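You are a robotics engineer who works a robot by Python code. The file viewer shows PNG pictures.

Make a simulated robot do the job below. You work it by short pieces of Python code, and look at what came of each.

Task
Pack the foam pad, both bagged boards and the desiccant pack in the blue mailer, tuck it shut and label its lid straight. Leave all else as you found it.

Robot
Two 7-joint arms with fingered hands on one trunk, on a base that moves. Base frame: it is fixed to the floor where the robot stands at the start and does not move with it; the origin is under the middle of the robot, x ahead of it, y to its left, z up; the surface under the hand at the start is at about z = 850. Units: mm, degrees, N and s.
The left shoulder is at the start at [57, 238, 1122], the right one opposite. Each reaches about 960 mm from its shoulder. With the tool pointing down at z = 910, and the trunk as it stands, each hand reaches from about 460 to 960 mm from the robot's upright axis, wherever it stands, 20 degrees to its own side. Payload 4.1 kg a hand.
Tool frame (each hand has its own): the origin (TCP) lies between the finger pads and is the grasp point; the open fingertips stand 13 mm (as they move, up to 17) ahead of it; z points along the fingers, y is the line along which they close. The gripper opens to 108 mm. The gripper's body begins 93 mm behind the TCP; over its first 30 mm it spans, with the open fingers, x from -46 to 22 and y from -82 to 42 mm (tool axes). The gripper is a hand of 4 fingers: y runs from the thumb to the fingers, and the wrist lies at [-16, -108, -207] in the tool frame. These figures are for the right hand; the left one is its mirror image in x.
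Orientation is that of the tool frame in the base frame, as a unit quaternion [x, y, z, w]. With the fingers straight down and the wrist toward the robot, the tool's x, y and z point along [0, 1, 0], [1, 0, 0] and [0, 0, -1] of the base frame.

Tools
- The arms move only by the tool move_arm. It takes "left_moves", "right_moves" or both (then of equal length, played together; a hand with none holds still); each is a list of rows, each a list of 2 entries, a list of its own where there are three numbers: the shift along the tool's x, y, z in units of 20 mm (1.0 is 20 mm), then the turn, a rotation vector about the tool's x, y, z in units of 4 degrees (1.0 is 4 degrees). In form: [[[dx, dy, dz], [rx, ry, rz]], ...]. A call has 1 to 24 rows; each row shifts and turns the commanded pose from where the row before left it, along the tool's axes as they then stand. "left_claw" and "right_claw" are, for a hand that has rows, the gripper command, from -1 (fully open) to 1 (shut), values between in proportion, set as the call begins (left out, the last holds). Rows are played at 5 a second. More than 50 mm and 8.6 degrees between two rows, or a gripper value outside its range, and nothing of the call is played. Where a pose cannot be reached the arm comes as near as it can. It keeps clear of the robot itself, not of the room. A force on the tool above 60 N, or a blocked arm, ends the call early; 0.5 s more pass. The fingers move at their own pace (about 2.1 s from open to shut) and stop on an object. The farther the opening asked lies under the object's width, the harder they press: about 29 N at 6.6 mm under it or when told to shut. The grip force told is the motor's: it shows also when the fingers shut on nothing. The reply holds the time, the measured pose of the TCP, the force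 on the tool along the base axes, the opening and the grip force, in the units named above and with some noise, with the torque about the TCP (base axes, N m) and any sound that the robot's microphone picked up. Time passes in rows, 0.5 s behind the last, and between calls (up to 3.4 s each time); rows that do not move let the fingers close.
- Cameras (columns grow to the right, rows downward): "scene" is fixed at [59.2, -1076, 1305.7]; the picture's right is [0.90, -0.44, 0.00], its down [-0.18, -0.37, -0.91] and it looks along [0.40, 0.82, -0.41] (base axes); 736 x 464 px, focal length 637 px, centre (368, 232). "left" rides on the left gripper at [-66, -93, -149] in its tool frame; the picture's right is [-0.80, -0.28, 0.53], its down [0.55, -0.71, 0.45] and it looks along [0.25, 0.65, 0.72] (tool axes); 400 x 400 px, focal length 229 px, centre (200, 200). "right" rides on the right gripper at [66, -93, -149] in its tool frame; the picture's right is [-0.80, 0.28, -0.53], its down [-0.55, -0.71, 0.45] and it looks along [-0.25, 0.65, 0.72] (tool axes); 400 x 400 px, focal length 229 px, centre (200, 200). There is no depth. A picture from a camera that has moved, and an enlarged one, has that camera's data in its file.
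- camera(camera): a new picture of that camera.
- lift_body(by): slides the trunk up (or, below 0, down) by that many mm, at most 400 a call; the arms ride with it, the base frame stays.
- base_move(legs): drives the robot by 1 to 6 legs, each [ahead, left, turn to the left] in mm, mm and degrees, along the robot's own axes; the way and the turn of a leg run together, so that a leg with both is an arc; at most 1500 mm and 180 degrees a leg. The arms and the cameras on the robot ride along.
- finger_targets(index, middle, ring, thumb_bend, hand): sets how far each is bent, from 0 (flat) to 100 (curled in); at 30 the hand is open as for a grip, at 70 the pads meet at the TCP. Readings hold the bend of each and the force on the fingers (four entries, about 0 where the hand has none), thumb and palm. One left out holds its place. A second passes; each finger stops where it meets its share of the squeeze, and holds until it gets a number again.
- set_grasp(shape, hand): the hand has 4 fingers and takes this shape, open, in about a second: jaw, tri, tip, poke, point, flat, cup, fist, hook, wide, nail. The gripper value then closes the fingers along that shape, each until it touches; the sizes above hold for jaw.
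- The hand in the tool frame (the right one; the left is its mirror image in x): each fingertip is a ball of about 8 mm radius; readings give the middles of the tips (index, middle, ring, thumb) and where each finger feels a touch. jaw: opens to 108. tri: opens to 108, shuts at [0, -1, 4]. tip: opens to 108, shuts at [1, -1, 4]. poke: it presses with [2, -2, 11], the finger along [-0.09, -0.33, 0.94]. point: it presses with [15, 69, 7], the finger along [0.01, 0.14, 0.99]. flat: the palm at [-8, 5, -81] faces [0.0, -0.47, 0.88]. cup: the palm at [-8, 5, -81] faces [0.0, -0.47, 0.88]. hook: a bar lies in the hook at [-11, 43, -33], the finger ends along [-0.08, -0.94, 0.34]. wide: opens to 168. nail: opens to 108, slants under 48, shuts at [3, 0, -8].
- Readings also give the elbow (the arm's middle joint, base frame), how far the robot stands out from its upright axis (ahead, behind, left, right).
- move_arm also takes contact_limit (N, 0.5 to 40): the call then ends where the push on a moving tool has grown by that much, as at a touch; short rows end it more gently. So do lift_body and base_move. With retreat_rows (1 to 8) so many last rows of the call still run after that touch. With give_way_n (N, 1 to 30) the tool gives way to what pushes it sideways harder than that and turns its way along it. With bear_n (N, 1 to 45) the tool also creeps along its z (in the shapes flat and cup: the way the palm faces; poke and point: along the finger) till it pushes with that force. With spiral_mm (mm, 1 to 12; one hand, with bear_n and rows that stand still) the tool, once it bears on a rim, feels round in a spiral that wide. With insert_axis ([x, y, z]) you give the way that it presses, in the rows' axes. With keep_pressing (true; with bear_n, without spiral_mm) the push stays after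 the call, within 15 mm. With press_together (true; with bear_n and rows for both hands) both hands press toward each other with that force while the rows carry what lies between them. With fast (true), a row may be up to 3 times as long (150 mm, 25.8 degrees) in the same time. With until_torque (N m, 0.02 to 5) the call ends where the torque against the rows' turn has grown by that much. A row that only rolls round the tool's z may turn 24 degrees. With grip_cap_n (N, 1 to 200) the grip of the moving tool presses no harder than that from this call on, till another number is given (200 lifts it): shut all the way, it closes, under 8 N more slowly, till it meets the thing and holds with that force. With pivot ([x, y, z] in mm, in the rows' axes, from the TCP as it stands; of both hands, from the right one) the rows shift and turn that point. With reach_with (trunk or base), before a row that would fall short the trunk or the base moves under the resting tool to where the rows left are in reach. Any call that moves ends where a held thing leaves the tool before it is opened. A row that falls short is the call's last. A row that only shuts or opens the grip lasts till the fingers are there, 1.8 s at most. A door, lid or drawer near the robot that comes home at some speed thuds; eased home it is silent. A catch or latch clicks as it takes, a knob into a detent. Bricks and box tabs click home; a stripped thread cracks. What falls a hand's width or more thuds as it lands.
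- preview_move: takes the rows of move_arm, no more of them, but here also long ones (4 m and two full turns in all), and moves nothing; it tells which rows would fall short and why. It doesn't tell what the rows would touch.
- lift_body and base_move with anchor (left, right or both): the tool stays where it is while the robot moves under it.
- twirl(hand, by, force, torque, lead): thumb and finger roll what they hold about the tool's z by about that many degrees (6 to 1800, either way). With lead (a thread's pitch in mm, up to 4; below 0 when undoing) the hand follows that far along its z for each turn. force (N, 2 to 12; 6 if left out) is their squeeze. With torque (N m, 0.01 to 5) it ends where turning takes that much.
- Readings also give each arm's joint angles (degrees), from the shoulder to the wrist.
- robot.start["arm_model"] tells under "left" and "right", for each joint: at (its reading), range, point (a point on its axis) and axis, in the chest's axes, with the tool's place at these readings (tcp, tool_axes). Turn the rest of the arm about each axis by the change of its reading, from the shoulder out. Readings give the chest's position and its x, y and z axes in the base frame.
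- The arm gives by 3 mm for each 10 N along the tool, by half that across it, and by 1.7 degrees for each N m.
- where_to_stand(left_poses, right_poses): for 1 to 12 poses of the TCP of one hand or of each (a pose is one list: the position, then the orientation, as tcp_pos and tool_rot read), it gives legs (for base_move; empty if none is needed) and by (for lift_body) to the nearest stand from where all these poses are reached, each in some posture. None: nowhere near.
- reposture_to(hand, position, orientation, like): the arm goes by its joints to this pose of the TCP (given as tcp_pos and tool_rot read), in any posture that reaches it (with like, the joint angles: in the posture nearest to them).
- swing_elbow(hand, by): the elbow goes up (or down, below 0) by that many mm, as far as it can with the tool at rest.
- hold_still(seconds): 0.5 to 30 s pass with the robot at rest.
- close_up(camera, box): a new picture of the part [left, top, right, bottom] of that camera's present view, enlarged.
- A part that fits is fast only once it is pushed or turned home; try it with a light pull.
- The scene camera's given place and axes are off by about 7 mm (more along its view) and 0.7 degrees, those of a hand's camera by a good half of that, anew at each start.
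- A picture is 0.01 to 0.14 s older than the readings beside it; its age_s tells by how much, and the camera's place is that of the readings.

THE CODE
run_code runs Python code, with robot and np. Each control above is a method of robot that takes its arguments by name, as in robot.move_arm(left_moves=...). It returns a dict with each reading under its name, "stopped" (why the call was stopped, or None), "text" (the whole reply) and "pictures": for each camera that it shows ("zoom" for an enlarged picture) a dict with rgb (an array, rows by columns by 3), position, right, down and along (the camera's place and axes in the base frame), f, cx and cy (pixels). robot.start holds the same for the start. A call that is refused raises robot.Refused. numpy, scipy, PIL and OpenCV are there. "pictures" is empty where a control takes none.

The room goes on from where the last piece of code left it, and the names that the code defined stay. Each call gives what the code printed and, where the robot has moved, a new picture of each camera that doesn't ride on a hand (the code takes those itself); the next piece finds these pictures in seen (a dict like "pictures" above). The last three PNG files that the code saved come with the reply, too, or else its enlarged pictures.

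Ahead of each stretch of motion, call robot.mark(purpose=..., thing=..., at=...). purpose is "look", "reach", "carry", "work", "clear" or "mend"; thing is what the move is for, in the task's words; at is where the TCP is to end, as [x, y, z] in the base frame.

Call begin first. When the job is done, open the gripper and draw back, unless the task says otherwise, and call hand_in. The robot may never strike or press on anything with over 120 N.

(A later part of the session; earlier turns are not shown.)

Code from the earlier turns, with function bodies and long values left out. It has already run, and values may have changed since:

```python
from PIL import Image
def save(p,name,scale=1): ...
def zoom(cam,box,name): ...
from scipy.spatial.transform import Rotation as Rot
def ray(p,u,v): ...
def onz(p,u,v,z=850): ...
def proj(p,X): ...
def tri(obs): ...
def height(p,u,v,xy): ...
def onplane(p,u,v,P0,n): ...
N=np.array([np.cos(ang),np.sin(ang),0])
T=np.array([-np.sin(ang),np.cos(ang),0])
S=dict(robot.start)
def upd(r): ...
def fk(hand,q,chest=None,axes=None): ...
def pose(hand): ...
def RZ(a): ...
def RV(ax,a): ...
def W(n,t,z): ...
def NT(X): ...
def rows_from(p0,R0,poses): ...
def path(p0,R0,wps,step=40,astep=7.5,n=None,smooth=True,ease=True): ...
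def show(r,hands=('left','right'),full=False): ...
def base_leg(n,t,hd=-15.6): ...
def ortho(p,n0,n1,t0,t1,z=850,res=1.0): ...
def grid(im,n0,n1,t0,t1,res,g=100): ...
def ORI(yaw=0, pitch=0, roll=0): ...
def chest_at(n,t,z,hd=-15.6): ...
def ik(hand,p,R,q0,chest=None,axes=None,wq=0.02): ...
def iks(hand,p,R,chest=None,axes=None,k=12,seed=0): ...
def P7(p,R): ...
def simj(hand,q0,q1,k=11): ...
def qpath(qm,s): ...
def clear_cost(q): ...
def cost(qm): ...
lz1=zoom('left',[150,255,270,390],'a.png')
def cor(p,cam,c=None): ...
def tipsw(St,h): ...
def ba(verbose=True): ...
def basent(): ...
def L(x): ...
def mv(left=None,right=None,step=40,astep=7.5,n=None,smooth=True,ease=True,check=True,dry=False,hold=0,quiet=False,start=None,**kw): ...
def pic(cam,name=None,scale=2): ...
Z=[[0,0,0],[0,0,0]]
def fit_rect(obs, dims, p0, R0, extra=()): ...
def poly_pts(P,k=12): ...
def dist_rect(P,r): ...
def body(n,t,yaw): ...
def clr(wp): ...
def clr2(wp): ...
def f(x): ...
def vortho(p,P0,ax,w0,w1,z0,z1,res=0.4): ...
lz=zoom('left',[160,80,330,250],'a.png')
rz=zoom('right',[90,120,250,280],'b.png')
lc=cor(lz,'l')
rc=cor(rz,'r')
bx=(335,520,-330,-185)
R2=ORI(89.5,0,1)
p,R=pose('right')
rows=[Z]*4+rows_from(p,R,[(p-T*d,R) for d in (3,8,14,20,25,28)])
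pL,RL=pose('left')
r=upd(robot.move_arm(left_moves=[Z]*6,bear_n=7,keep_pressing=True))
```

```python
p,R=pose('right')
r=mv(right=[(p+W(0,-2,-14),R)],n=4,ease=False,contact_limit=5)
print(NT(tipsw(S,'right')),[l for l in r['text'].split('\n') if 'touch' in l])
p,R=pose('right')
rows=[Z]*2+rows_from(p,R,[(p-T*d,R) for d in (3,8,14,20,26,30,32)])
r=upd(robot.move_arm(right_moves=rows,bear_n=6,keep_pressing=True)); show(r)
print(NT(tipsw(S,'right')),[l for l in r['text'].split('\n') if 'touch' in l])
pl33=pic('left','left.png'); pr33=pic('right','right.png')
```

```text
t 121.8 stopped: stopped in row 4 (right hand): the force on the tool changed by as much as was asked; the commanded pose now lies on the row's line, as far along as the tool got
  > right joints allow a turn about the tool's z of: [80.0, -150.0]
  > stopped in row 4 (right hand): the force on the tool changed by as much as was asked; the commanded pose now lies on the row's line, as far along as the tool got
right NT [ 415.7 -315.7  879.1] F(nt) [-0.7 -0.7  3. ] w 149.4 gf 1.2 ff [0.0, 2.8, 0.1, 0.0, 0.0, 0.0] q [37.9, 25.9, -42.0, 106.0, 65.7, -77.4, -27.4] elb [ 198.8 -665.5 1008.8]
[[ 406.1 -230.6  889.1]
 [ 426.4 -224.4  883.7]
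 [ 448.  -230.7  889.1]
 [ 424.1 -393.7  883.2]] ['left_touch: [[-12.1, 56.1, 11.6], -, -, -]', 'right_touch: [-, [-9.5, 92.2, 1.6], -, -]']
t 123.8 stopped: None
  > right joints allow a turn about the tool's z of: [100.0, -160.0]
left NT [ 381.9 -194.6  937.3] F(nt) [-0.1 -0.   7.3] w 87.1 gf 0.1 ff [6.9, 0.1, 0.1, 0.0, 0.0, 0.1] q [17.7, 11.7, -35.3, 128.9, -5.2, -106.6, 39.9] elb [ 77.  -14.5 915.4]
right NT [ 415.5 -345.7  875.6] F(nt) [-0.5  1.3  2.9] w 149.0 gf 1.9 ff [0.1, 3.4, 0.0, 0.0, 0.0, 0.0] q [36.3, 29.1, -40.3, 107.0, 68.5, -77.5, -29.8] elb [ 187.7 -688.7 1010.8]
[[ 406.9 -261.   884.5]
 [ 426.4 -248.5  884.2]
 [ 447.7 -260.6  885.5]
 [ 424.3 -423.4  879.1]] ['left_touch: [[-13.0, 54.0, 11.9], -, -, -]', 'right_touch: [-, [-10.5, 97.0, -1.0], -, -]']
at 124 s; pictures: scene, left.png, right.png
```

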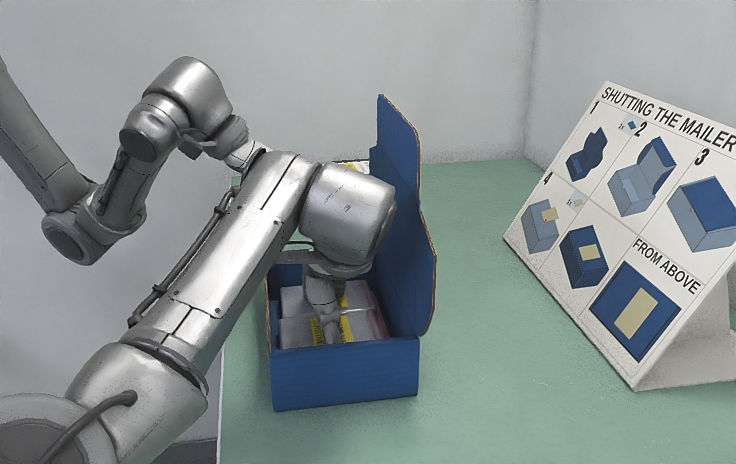

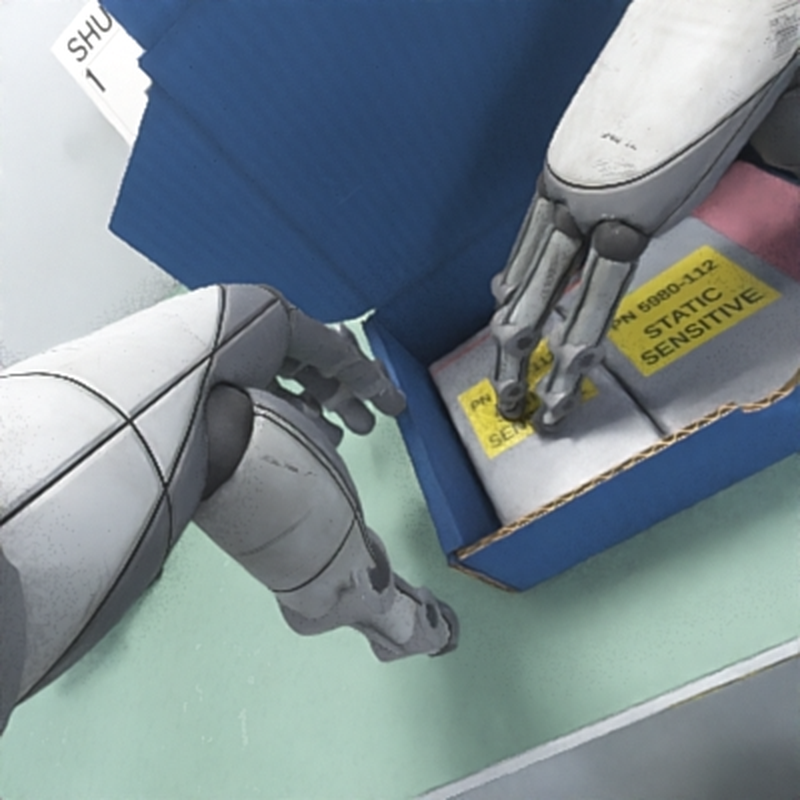

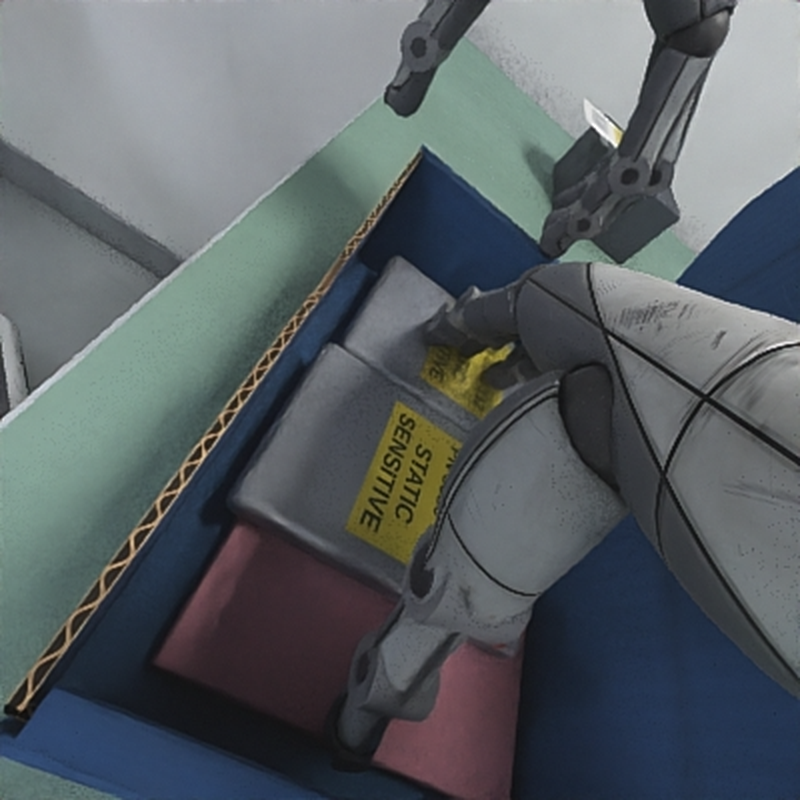

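```python
lz=zoom('left',[170,140,340,310],'a.png'); save(lz,'a.png',2); lc=cor(lz,'l')
bx=(335,520,-330,-185)
Image.fromarray(np.hstack([grid(ortho(lc,*bx,z=877,res=0.3),*bx,0.3,10),grid(ortho(lc,*bx,z=925,res=0.3),*bx,0.3,10)])).save('o.png')
print(NT(lc['position']), S['right_fingertips'],S['right_bend'])
```

```text
[ 279.8 -261.3 1088.3] [[9.5, 84.7, -7.7], [-9.9, 97.4, -7.6], [-31.3, 85.5, -9.5], [-9.4, -77.6, -4.6]] [15.0, 11.0, 15.0, 16.0]
at 124 s; pictures: a.png, o.png
```

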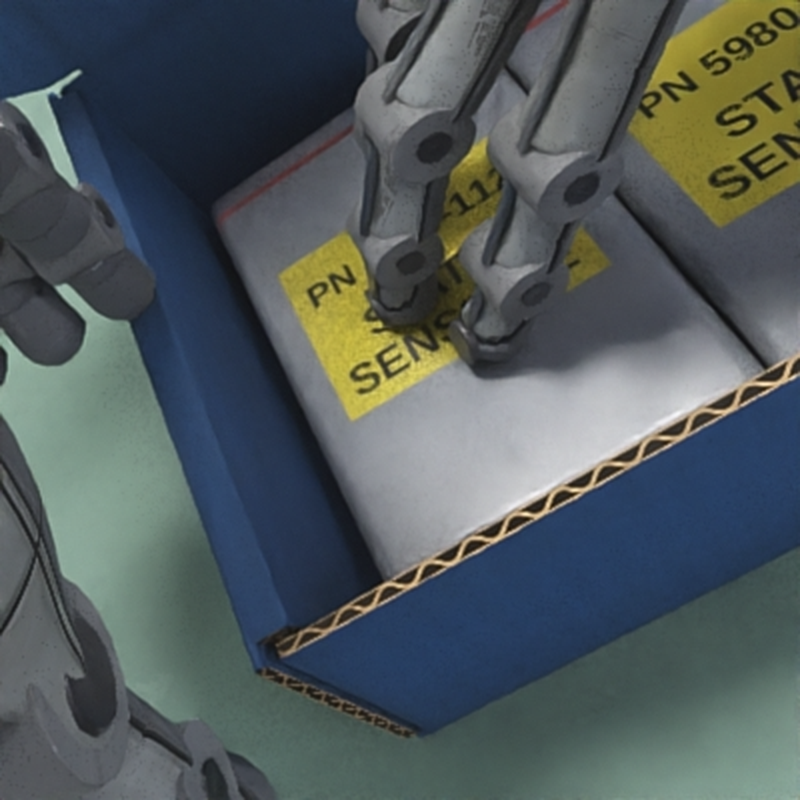

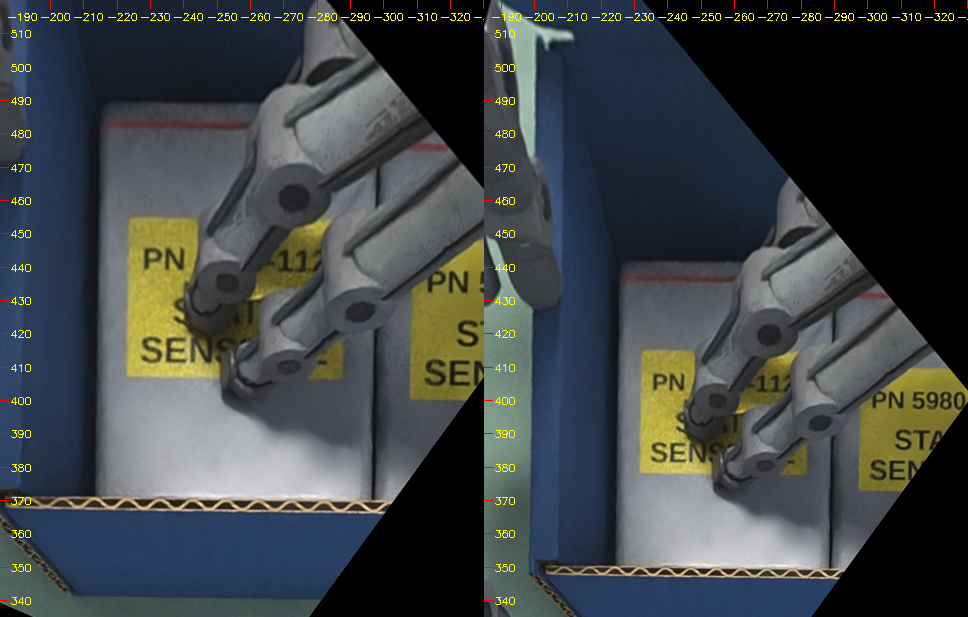

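```python
r=mv(right=[(W(415.5,-342,892),R2),(W(415.5,-316,894),R2),(W(415.5,-307,888),R2)],step=16)
print(NT(tipsw(S,'right')))
p,R=pose('right'); tp=NT(tipsw(S,'right'))[1]
r=mv(right=[(p+W(0,-216.5-tp[1],-5),R),(p+W(0,-216.5-tp[1],-17),R)],n=4,ease=False,contact_limit=4)
print(NT(tipsw(S,'right')),[l for l in r['text'].split('\n') if 'touch' in l])
lz=zoom('left',[170,140,340,310],'a.png'); save(lz,'a.png',2)
```

```text
t 125.3 stopped: None
  > right joints allow a turn about the tool's z of: [70.0, -150.0]
right NT [ 415.  -309.2  886.9] F(nt) [ 0.2 -0.2  0.1] w 149.0 gf 0.0 ff [0.0, 0.0, 0.0, 0.1, 0.1, 0.0] q [39.6, 25.4, -43.1, 106.1, 65.4, -78.6, -25.1] elb [ 207.1 -658.7 1014.2]
[[ 406.6 -224.3  893.4]
 [ 426.2 -218.4  888.6]
 [ 447.4 -223.9  894.5]
 [ 423.7 -386.8  892.6]]
t 126.5 stopped: stopped in row 4 (right hand): the force on the tool changed by as much as was asked; the commanded pose now lies on the row's line, as far along as the tool got
  > right joints allow a turn about the tool's z of: [70.0, -150.0]
  > stopped in row 4 (right hand): the force on the tool changed by as much as was asked; the commanded pose now lies on the row's line, as far along as the tool got
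right NT [ 414.4 -306.6  881.2] F(nt) [-0.5 -0.2  1.8] w 148.0 gf 1.7 ff [0.0, 2.8, 0.0, 0.0, 0.0, 0.1] q [39.2, 25.2, -43.3, 105.6, 65.1, -77.9, -25.6] elb [ 200.8 -657.6 1012.6]
[[ 405.8 -221.7  888. ]
 [ 425.4 -215.7  883.3]
 [ 446.6 -221.2  889.1]
 [ 423.3 -383.6  887.6]] ['left_touch: [[-11.6, 55.4, 12.3], -, -, -]', 'right_touch: [-, [-9.4, 93.2, 1.1], -, -]']
at 126 s; pictures: scene, a.png
```

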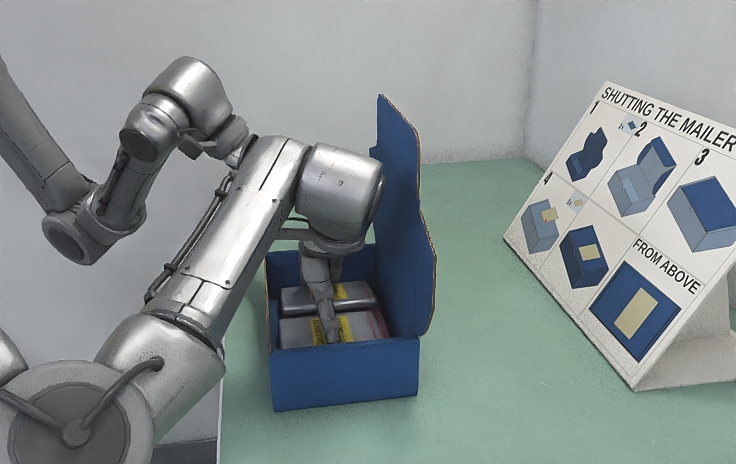

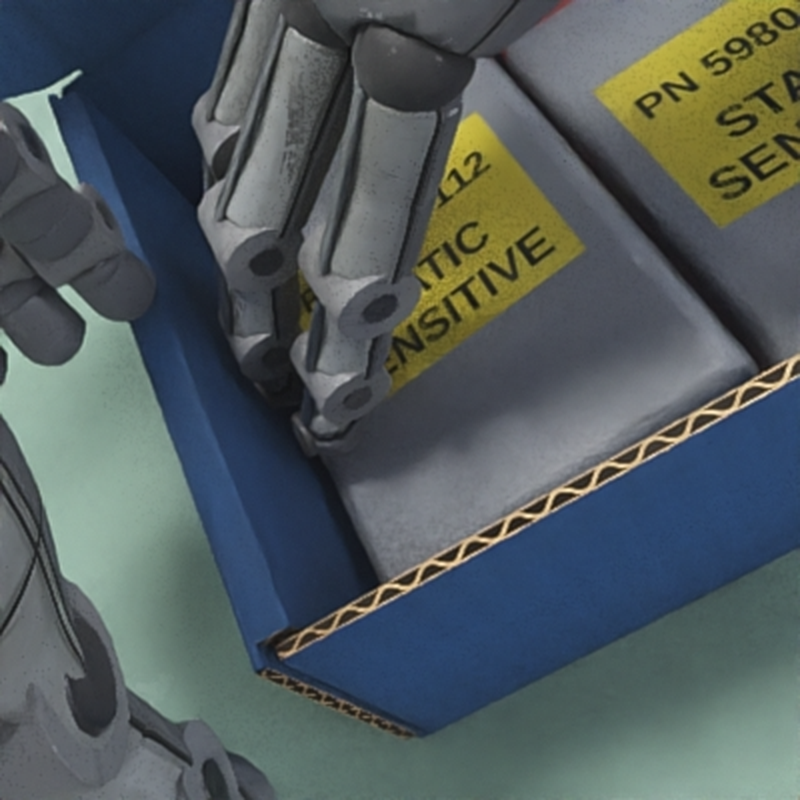

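```python
p,R=pose('right')
rows=[Z]*2+rows_from(p,R,[(p-T*d,R) for d in (2,5,9,14,19,24,27)])
r=upd(robot.move_arm(right_moves=rows,bear_n=3.5,keep_pressing=True)); show(r)
print(NT(tipsw(S,'right')),[l for l in r['text'].split('\n') if 'touch' in l])
lz=zoom('left',[170,140,340,310],'a.png'); save(lz,'a.png',2); lc=cor(lz,'l')
Image.fromarray(grid(ortho(lc,*bx,z=877,res=0.3),*bx,0.3,10)).save('o.png'); pr34=pic('right','right.png')
```

```text
t 128.8 stopped: None
  > right joints allow a turn about the tool's z of: [90.0, -160.0]
left NT [ 381.8 -195.7  936.2] F(nt) [-0.7  0.2  8.1] w 86.7 gf 0.0 ff [8.0, 0.0, 0.0, 0.0, 0.0, 0.1] q [17.6, 11.7, -35.3, 128.9, -5.2, -106.4, 39.9] elb [ 79.8 -15.5 913.5]
right NT [ 414.2 -334.7  879.1] F(nt) [0.1 0.8 1. ] w 150.2 gf 0.6 ff [0.0, 1.4, 0.0, 0.0, 0.0, 0.0] q [37.8, 28.1, -42.0, 107.0, 66.9, -78.0, -27.5] elb [ 192.8 -677.9 1012.8]
[[ 405.5 -249.8  885.9]
 [ 425.6 -238.6  883.4]
 [ 446.3 -249.3  887. ]
 [ 423.  -413.9  886.1]] ['left_touch: [[-10.8, 55.5, 12.2], -, -, -]', 'right_touch: [-, [-9.4, 95.7, 1.0], -, -]']
at 129 s; pictures: scene, a.png, o.png, right.png
```

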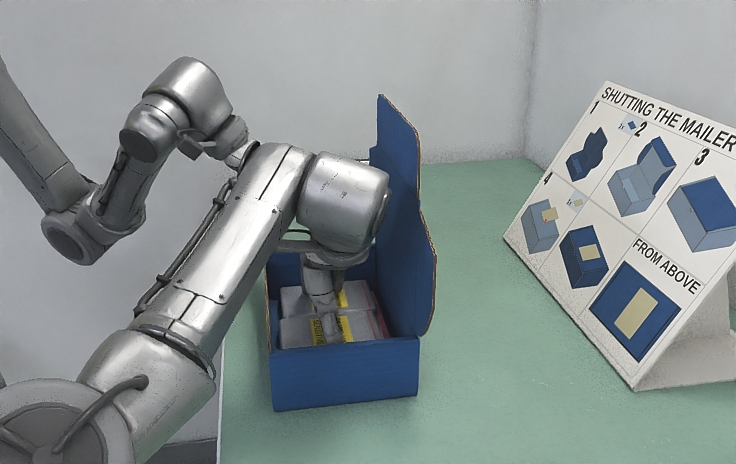

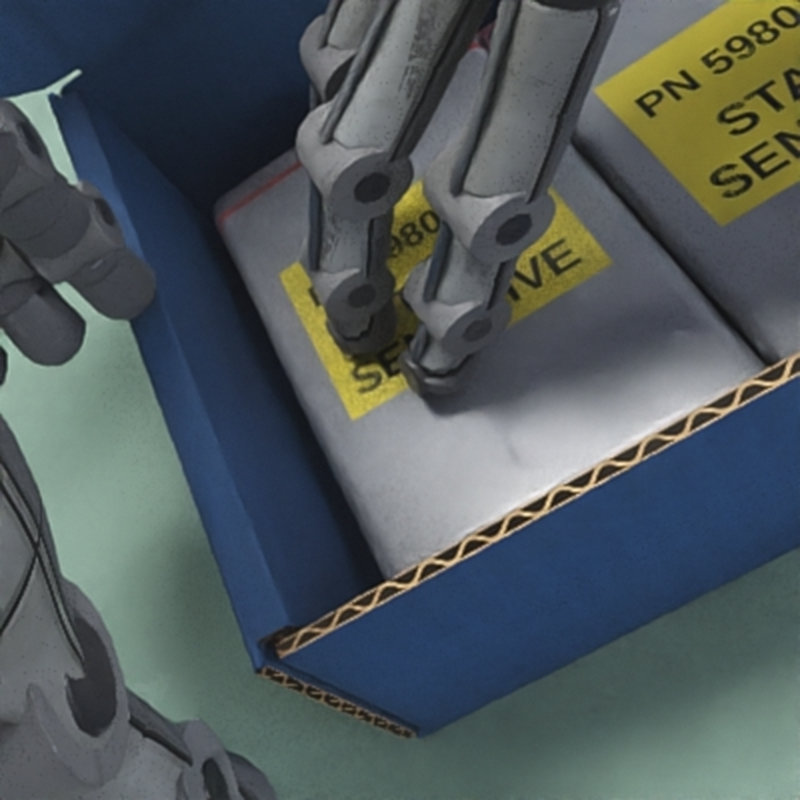

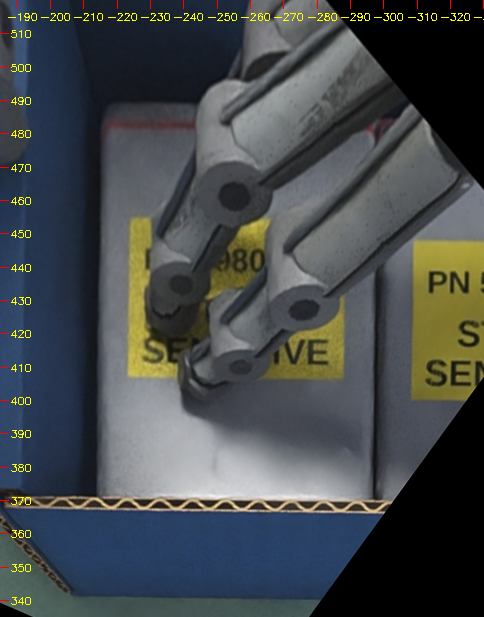

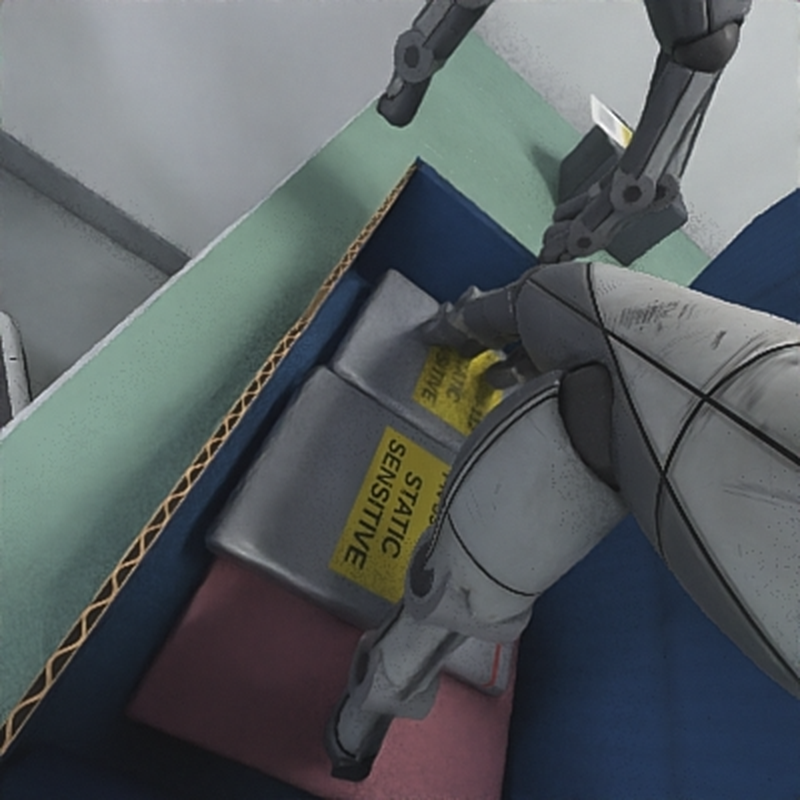

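```python
r=mv(right=[(W(414.2,-333,870),R2)],n=3,ease=False,grip_cap_n=25)
print(NT(tipsw(S,'right')),[l for l in r['text'].split('\n') if 'touch' in l])
p,R=pose('right')
rows=rows_from(p,R,[(p-T*d,R) for d in (3,7,11,15,18)])
r=upd(robot.move_arm(right_moves=rows)); show(r)
print(NT(tipsw(S,'right')),[l for l in r['text'].split('\n') if 'touch' in l])
lz=zoom('left',[170,140,340,310],'a.png'); save(lz,'a.png',2); lc=cor(lz,'l')
Image.fromarray(grid(ortho(lc,*bx,z=877,res=0.3),*bx,0.3,10)).save('o.png'); pr35=pic('right','right.png')
```

```text
t 129.9 stopped: None
  > right joints allow a turn about the tool's z of: [90.0, -150.0]
right NT [ 413.4 -332.9  873.6] F(nt) [ 0.2 -2.3  8.4] w 147.9 gf 4.2 ff [0.5, 7.8, 0.2, 0.1, 0.0, 0.1] q [36.7, 28.0, -41.4, 106.5, 67.4, -76.2, -29.1] elb [ 189.2 -677.7 1008.3]
[[ 403.6 -247.3  884.3]
 [ 424.3 -235.5  883.2]
 [ 445.7 -248.   884.7]
 [ 421.5 -408.7  875.9]] ['left_touch: [[-11.4, 55.7, 11.7], -, -, -]', 'right_touch: [[10.2, 84.3, -1.9], [-9.3, 97.2, -2.2], -, -]']
t 131.4 stopped: None
  > right joints allow a turn about the tool's z of: [100.0, -160.0]
left NT [ 381.4 -195.7  936.3] F(nt) [ 1.  -0.1  5.2] w 86.0 gf 0.0 ff [6.0, 0.0, 0.0, 0.0, 0.1, 0.1] q [17.6, 11.7, -35.2, 128.9, -5.1, -106.4, 39.8] elb [ 78.2 -18.8 915.1]
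right NT [ 413.8 -349.4  871.9] F(nt) [1.4 1.  5.7] w 149.8 gf 3.3 ff [2.4, 2.8, 1.0, 0.1, 0.0, 0.0] q [35.9, 29.8, -40.6, 107.3, 68.6, -76.3, -30.1] elb [ 186.2 -692.1 1013.4]
[[ 403.6 -264.2  882.9]
 [ 425.1 -249.3  882.6]
 [ 444.7 -263.9  883.1]
 [ 421.8 -426.8  874.6]] ['left_touch: [[-11.0, 55.4, 10.9], -, -, -]', 'right_touch: [[11.8, 85.7, -2.8], [-10.3, 100.0, -3.5], [-29.4, 84.6, -4.0], -]']
at 131 s; pictures: scene, a.png, o.png, right.png
```

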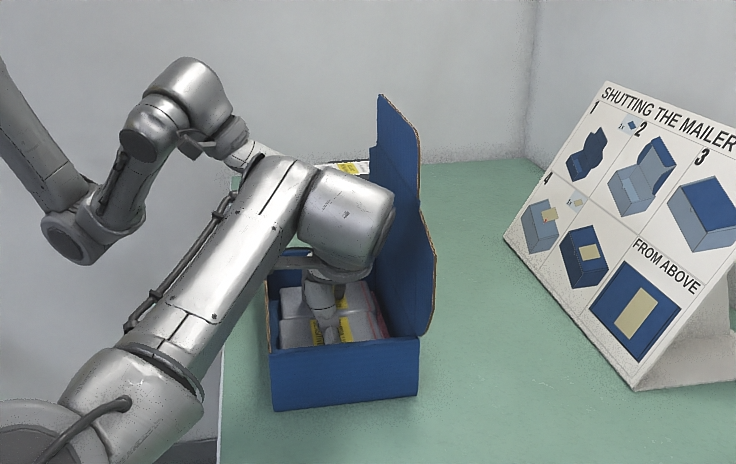

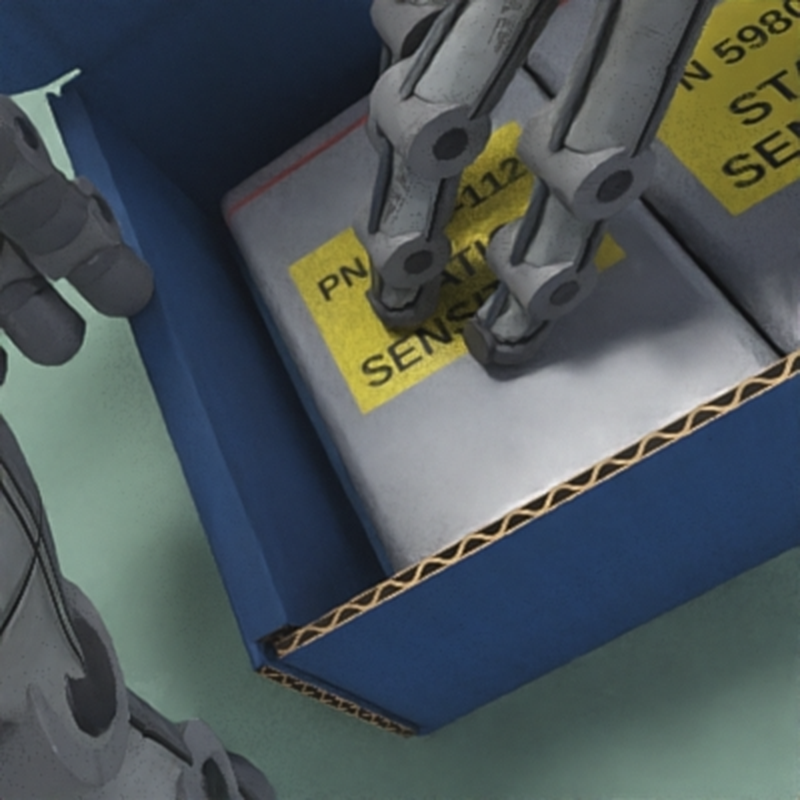

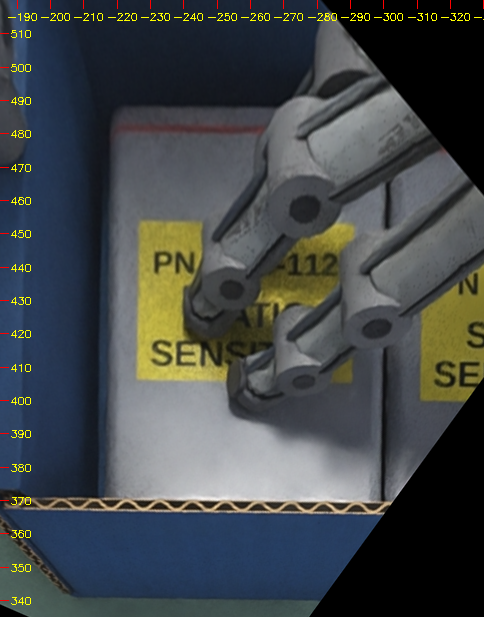

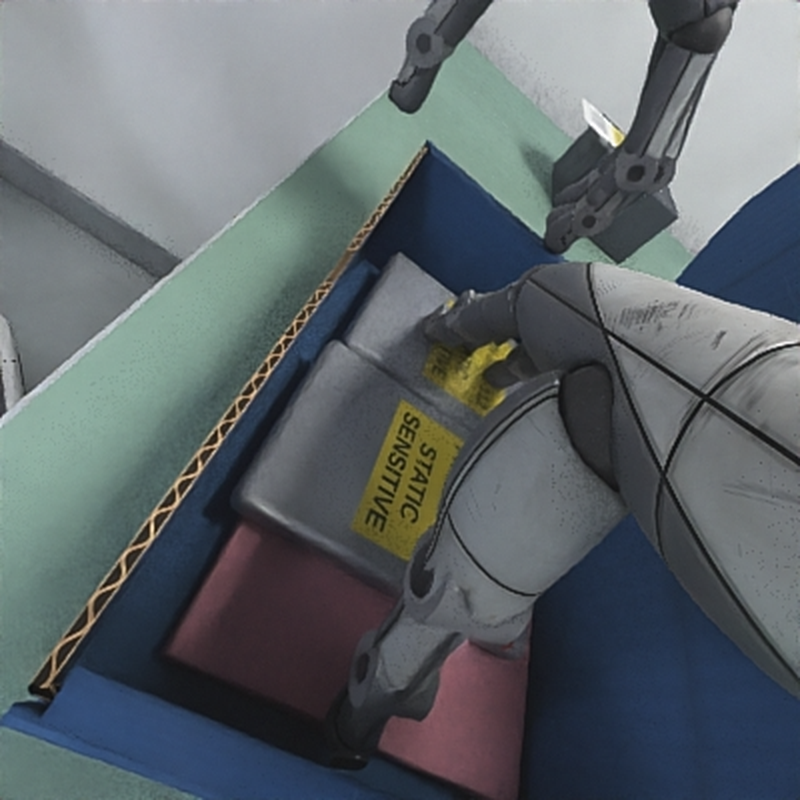

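```python
UP=np.array([0,0,1.])
SG={'left':1,'right':-1}
def HS(hand,b,inc=0,Nb=None,Tb=None):
    Nb=N if Nb is None else Nb; Tb=T if Tb is None else Tb
    s=SG[hand]; b=np.radians(b); i=np.radians(inc)
    z=np.cos(b)*Nb-s*np.sin(b)*Tb; y=np.sin(b)*Nb+s*np.cos(b)*Tb
    z=z*np.cos(i)-UP*np.sin(i); x=np.cross(y,z)
    return Rot.from_matrix(np.array([x,y,z]).T)
def about(P,R,C,ax,a):
    Q=RV(ax,a); return C+Q.apply(P-C),Q*R
def chain(hand,poses,q=None,k=4):
    q=np.array(S[hand+'_joint angles'] if q is None else q,float); p,R=fk(hand,q)[:2]; R=Rot.from_matrix(R)
    for nm,P,Rr in poses:
        for pp,RR in path(p,R,[(P,Rr)],n=k,ease=False): q,e=ik(hand,pp,RR,q)
        pts=fk(hand,q)[2]; print(hand[0],nm,np.round(q).astype(int),round(e,1),'elb',NT(pts[3]).round(),'wr',NT(pts[5]).round()); p,R=P,Rr
    return q
O=W(505.5,-324.7,926)
Ct=O+UP*152
tk=(Ct+UP*45-T*85,HS('right',90,0))
seq=[('out',W(400,-480,1020),ORI(75,20,0)),('pre',tk[0]-T*60,tk[1]),('tuck0',*tk)]+[('tuck%d'%a,*about(*tk,Ct,-T,a)) for a in (35,70,105)]
def wing(hand,al,b=None,s=38,h=100,inc=15):
    sg=SG[hand]; a=np.radians(al)
    return O+sg*T*(112.5+s*np.cos(a))-N*s*np.sin(a)+UP*h,HS(hand,90-al if b is None else b,inc)
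def rest(hand):
    sg=SG[hand]; c=(O+sg*T*110-N*18+UP*105,HS(hand,114,25))
    return [('w0',*wing(hand,0)),('w35',*wing(hand,35)),('w65',*wing(hand,65)),('w105',*wing(hand,105,25)),('c0',*c),('c30',*about(*c,O,-T,30)),('c60',*about(*c,O,-T,60))]
chain('right',seq+rest('right'))
des=[('des pre',W(520,230,1000),ORI(-12,8)),('des',W(551,263,862),ORI(-12)),('up',W(500,200,1000),ORI(-8,5)),('box',W(420,-330,900),ORI(0,5)),('o',W(400,-150,1020),ORI(-30,20))]
chain('left',des+rest('left'))
```

```text
r out [ 23  46 -11 124  88 -71 -26] 0.0 elb [  98. -806. 1036.] wr [ 371. -651. 1177.]
r pre [ 19  33  -3 114  86 -43  55] 0.0 elb [  86. -745.  976.] wr [ 397. -677. 1107.]
r tuck0 [ 20  28  -9 116  73 -42  63] 0.0 elb [ 100. -708.  961.] wr [ 397. -617. 1107.]
r tuck35 [ 17  17   2 110 105 -45   1] 0.0 elb [  77. -653.  927.] wr [ 400. -617. 1039.]
r tuck70 [ 21   7  15  94 123 -72 -47] 0.0 elb [ 105. -591.  925.] wr [ 441. -617.  986.]
r tuck105 [  31    7   21   74  128 -100  -82] 0.0 elb [ 165. -580.  959.] wr [ 506. -617.  966.]
r w0 [ 16  24   1 110  74 -58  43] 0.0 elb [  76. -696.  943.] wr [ 397. -679. 1064.]
r w35 [  4  -5  -1 127  16 -55  64] 0.0 elb [  -7. -511.  890.] wr [ 278. -573. 1064.]
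r w65 [ -3 -21 -15 118 -45 -43 100] 0.0 elb [ -54. -401.  912.] wr [ 240. -441. 1064.]
r w105 [ -4 -21 -18 116 -51 -43 105] 0.0 elb [ -59. -399.  913.] wr [ 238. -415. 1064.]
r c0 [ 33  47 -25 100 105 -53  26] 0.0 elb [ 154. -792. 1067.] wr [ 468. -656. 1104.]
r c30 [ 18  44 -18 114 100 -42  -1] 0.0 elb [  74. -798. 1014.] wr [ 384. -656. 1061.]
r c60 [  6  33  -8 113 109 -46 -46] 0.0 elb [   3. -747.  949.] wr [ 333. -656.  982.]
l des pre [ 21  45  12  96  52 -78  -8] 0.0 elb [  93.  199. 1037.] wr [ 390.  274. 1190.]
l des [ 27  42   3  69  50 -68 -21] 0.0 elb [ 132.  173. 1037.] wr [ 448.  301. 1069.]
l up [ 20  43  10 103  46 -83   1] 0.0 elb [  86.  190. 1022.] wr [ 378.  234. 1197.]
l box [ 22  -2 -44 107 -19 -95  46] 0.0 elb [  92. -113.  919.] wr [ 294. -314. 1097.]
l o [ 14  28 -20 141  24 -81  19] 0.0 elb [ 61.  98. 943.] wr [ 259.  -50. 1178.]
l w0 [ 18  11   6 111  64 -68  42] 0.0 elb [ 87.   3. 920.] wr [ 397.   30. 1064.]
l w35 [  5 -17   1 126  12 -58  55] 0.0 elb [  -4. -178.  905.] wr [ 278.  -76. 1064.]
l w65 [ -3 -21 -19 115 -53 -43 108] 0.0 elb [ -57. -213.  913.] wr [ 240. -208. 1064.]
l w105 [ -4 -21 -23 113 -59 -44 113] 0.0 elb [ -58. -215.  914.] wr [ 238. -234. 1064.]
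l c0 [ 36  47 -31 102 104 -47  30] 0.0 elb [ 170.  177. 1078.] wr [ 468.    7. 1104.]
l c30 [ 22  47 -27 116  96 -33   5] 0.0 elb [  95.  191. 1029.] wr [ 384.    7. 1061.]
l c60 [  8  35 -16 115 107 -37 -45] 0.0 elb [ 18. 143. 957.] wr [333.   7. 982.]
at 131 s; pictures: none, as the robot has not moved
```

```python
pL,RL=pose('left'); pR,RR=pose('right')
robot.mark(purpose='clear',thing='bagged boards',at=L(W(408,-345,965)))
r=mv(left=[(pL+[0,0,15],RL),(W(385,-150,985),ORI(-3,4))],right=[(pR+[0,0,15],RR),(W(408,-343,965),ORI(89,2,0))],step=30,grip_cap_n=200)
pl36=pic('left','left.png'); pr36=pic('right','right.png')
robot.mark(purpose='reach',thing='desiccant pack',at=L(W(551,263,862)))
wl=[(W(430,20,1010),ORI(-8,8)),(W(515,215,985),ORI(-12,6))]
wr=[(W(400,-480,1040),ORI(85,35,0)),(W(450,-545,1105),HS('right',70,15)),(W(505.5,-495,1125),HS('right',90,0))]
mv(left=wl,right=wr,dry=True)
```

```text
t 133.4 stopped: None
  > left joints allow a turn about the tool's z of: [270.0, -10.0]
  > right joints allow a turn about the tool's z of: [100.0, -180.0]
left NT [ 382.7 -148.7  981.3] F(nt) [-0.1  0.2 -0.1] w 87.6 gf 0.0 ff [0.1, 0.0, 0.0, 0.0, 0.1, 0.0] q [20.1, 18.8, -29.8, 136.5, 4.0, -109.8, 38.6] elb [ 96.9  30.9 934.4]
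right NT [ 408.6 -340.6  961.1] F(nt) [ 0.5 -1.   0.5] w 148.7 gf 0.0 ff [0.1, 0.1, 0.0, 0.0, 0.0, 0.1] q [41.9, 31.7, -37.3, 115.1, 72.5, -82.7, -20.4] elb [ 214.5 -693.5 1044.1]
24 rows every row is in reach
left fingertips at the last pose, as now bent (base frame): [[597.0, 35.0, 986.0], [606.0, 52.0, 987.0], [615.0, 66.0, 991.0], [515.0, 95.0, 977.0]]
right fingertips at the last pose, as now bent (base frame): [[433.0, -646.0, 1136.0], [446.0, -648.0, 1116.0], [434.0, -646.0, 1095.0], [279.0, -598.0, 1117.0]]
at 133 s; pictures: scene, left.png, right.png
```

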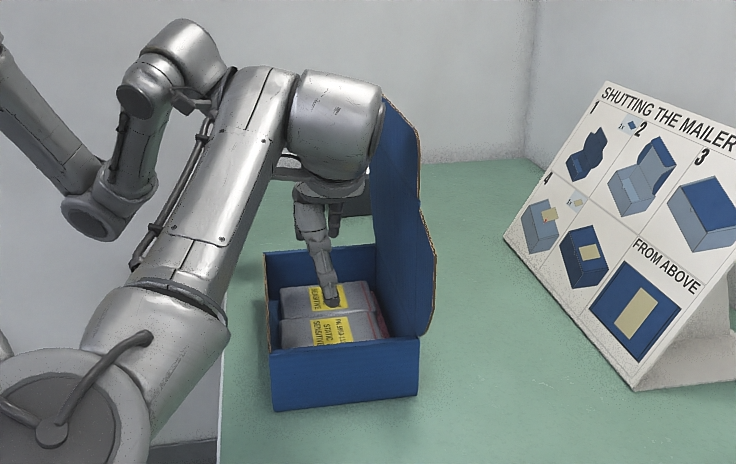

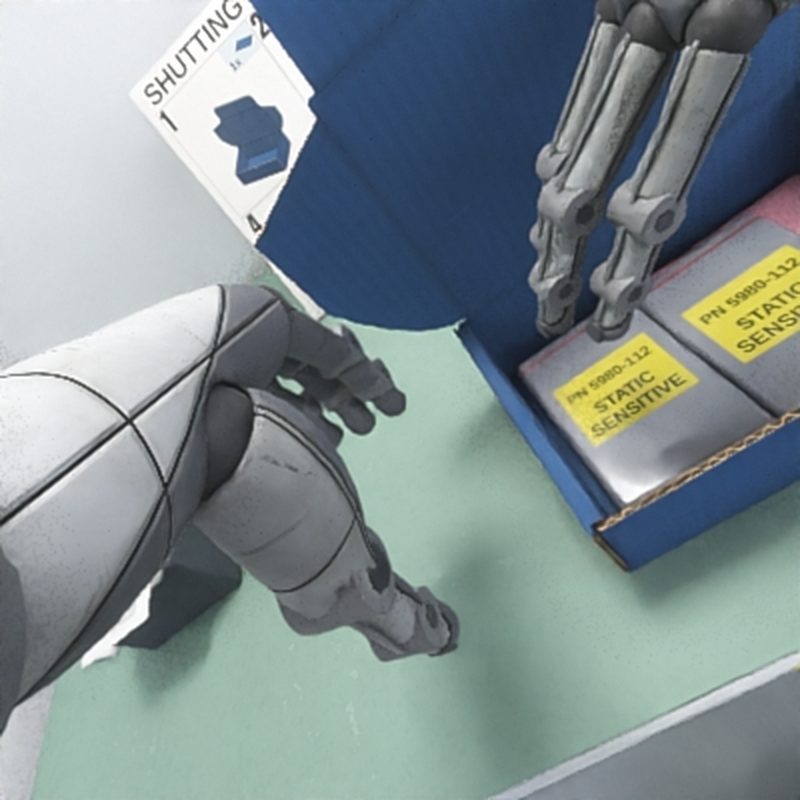

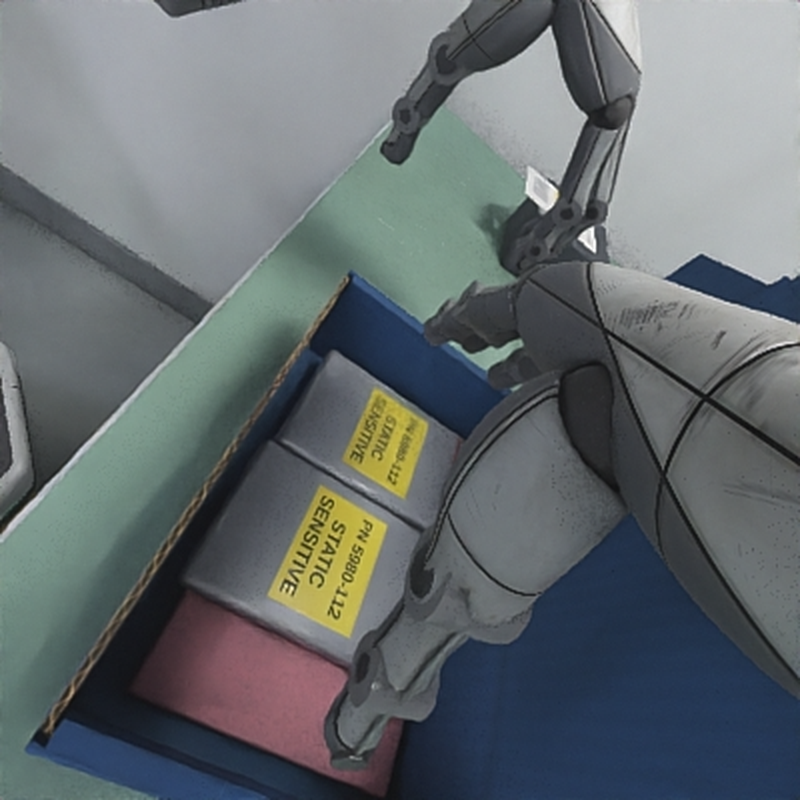

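```python
r=mv(left=wl,right=wr,right_claw=0.2,left_claw=-0.62)
pl37=pic('left','left.png'); pr37=pic('right','right.png')
```

```text
t 139.4 stopped: None
  > left joints allow a turn about the tool's z of: [170.0, -200.0]
  > right joints allow a turn about the tool's z of: [170.0, -130.0]
left NT [518.6 213.5 985.2] F(nt) [ 0.4 -0.3  0. ] w 87.7 gf 0.1 ff [0.0, 0.0, 0.0, 0.1, 0.0, 0.1] q [20.5, 44.7, 9.5, 97.5, 50.8, -78.3, -5.9] elb [  86.8  195.  1030.2]
right NT [ 506.5 -495.6 1126. ] F(nt) [0.3 0.2 0.1] w 43.8 gf 0.0 ff [0.0, 0.0, 0.0, 0.0, 0.0, 0.0] q [18.1, 34.3, 0.2, 112.8, 89.5, -46.1, 53.3] elb [  81.8 -755.4  978.8]
at 139 s; pictures: scene, left.png, right.png
```

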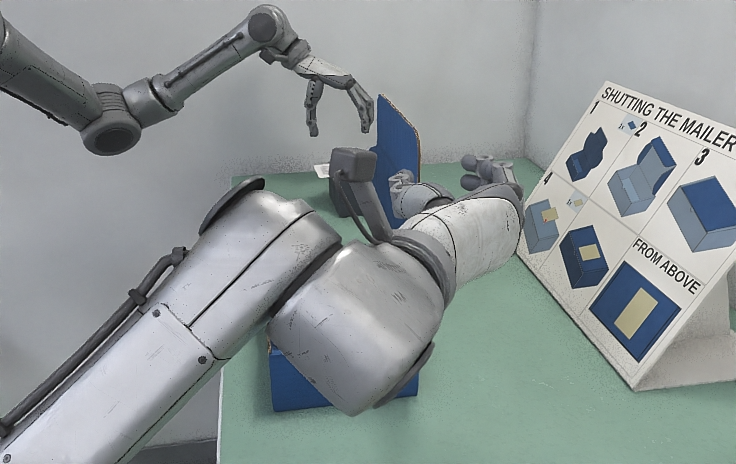

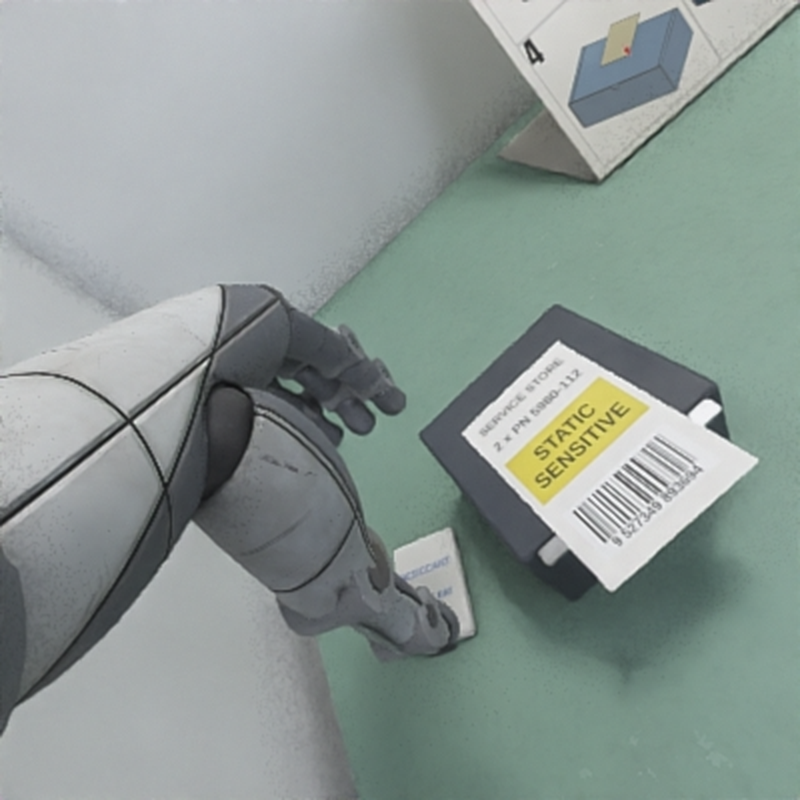

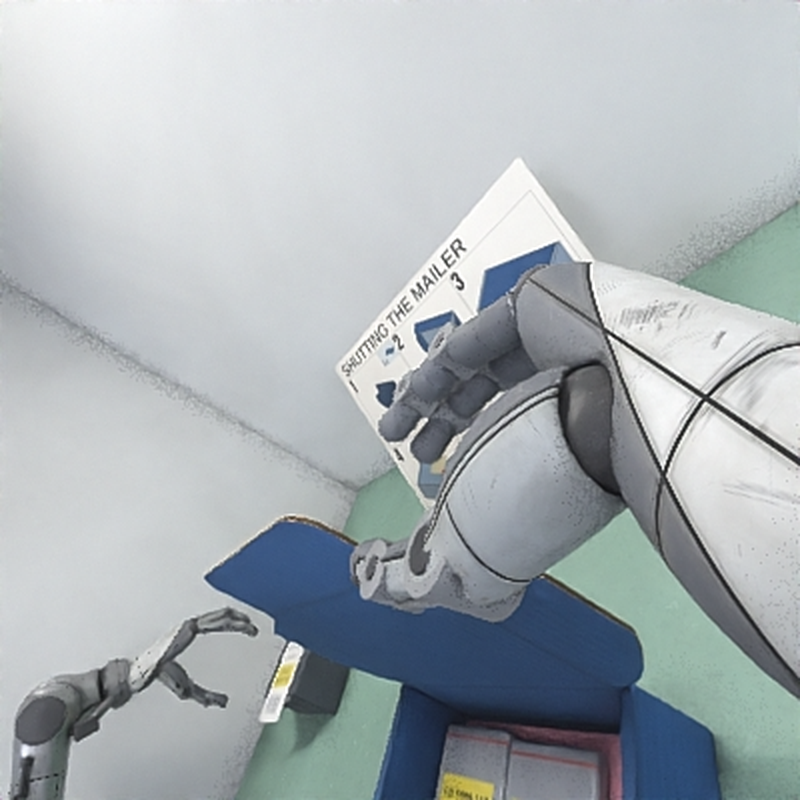

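```python
lz37=zoom('left',[200,140,390,330],'a.png'); save(lz37,'a.png',2)
lz37b=zoom('left',[180,250,260,330],'b.png'); save(lz37b,'b.png',2)
bx=(480,630,210,330)
Image.fromarray(np.hstack([grid(ortho(cor(lz37b,'l'),*bx,z=859,res=0.25),*bx,0.25,20),grid(ortho(cor(lz1,'l'),*bx,z=859,res=0.25),*bx,0.25,20)])).save('o.png')
print('wall',NT(onz(cor(pl37,'l'),357/2,795/2,851)),NT(onz(cor(pl37,'l'),325/2,660/2,851)))
```

```text
wall [485.9 365.4 851. ] [565.9 362.5 851. ]
at 139 s; pictures: a.png, b.png, o.png
```

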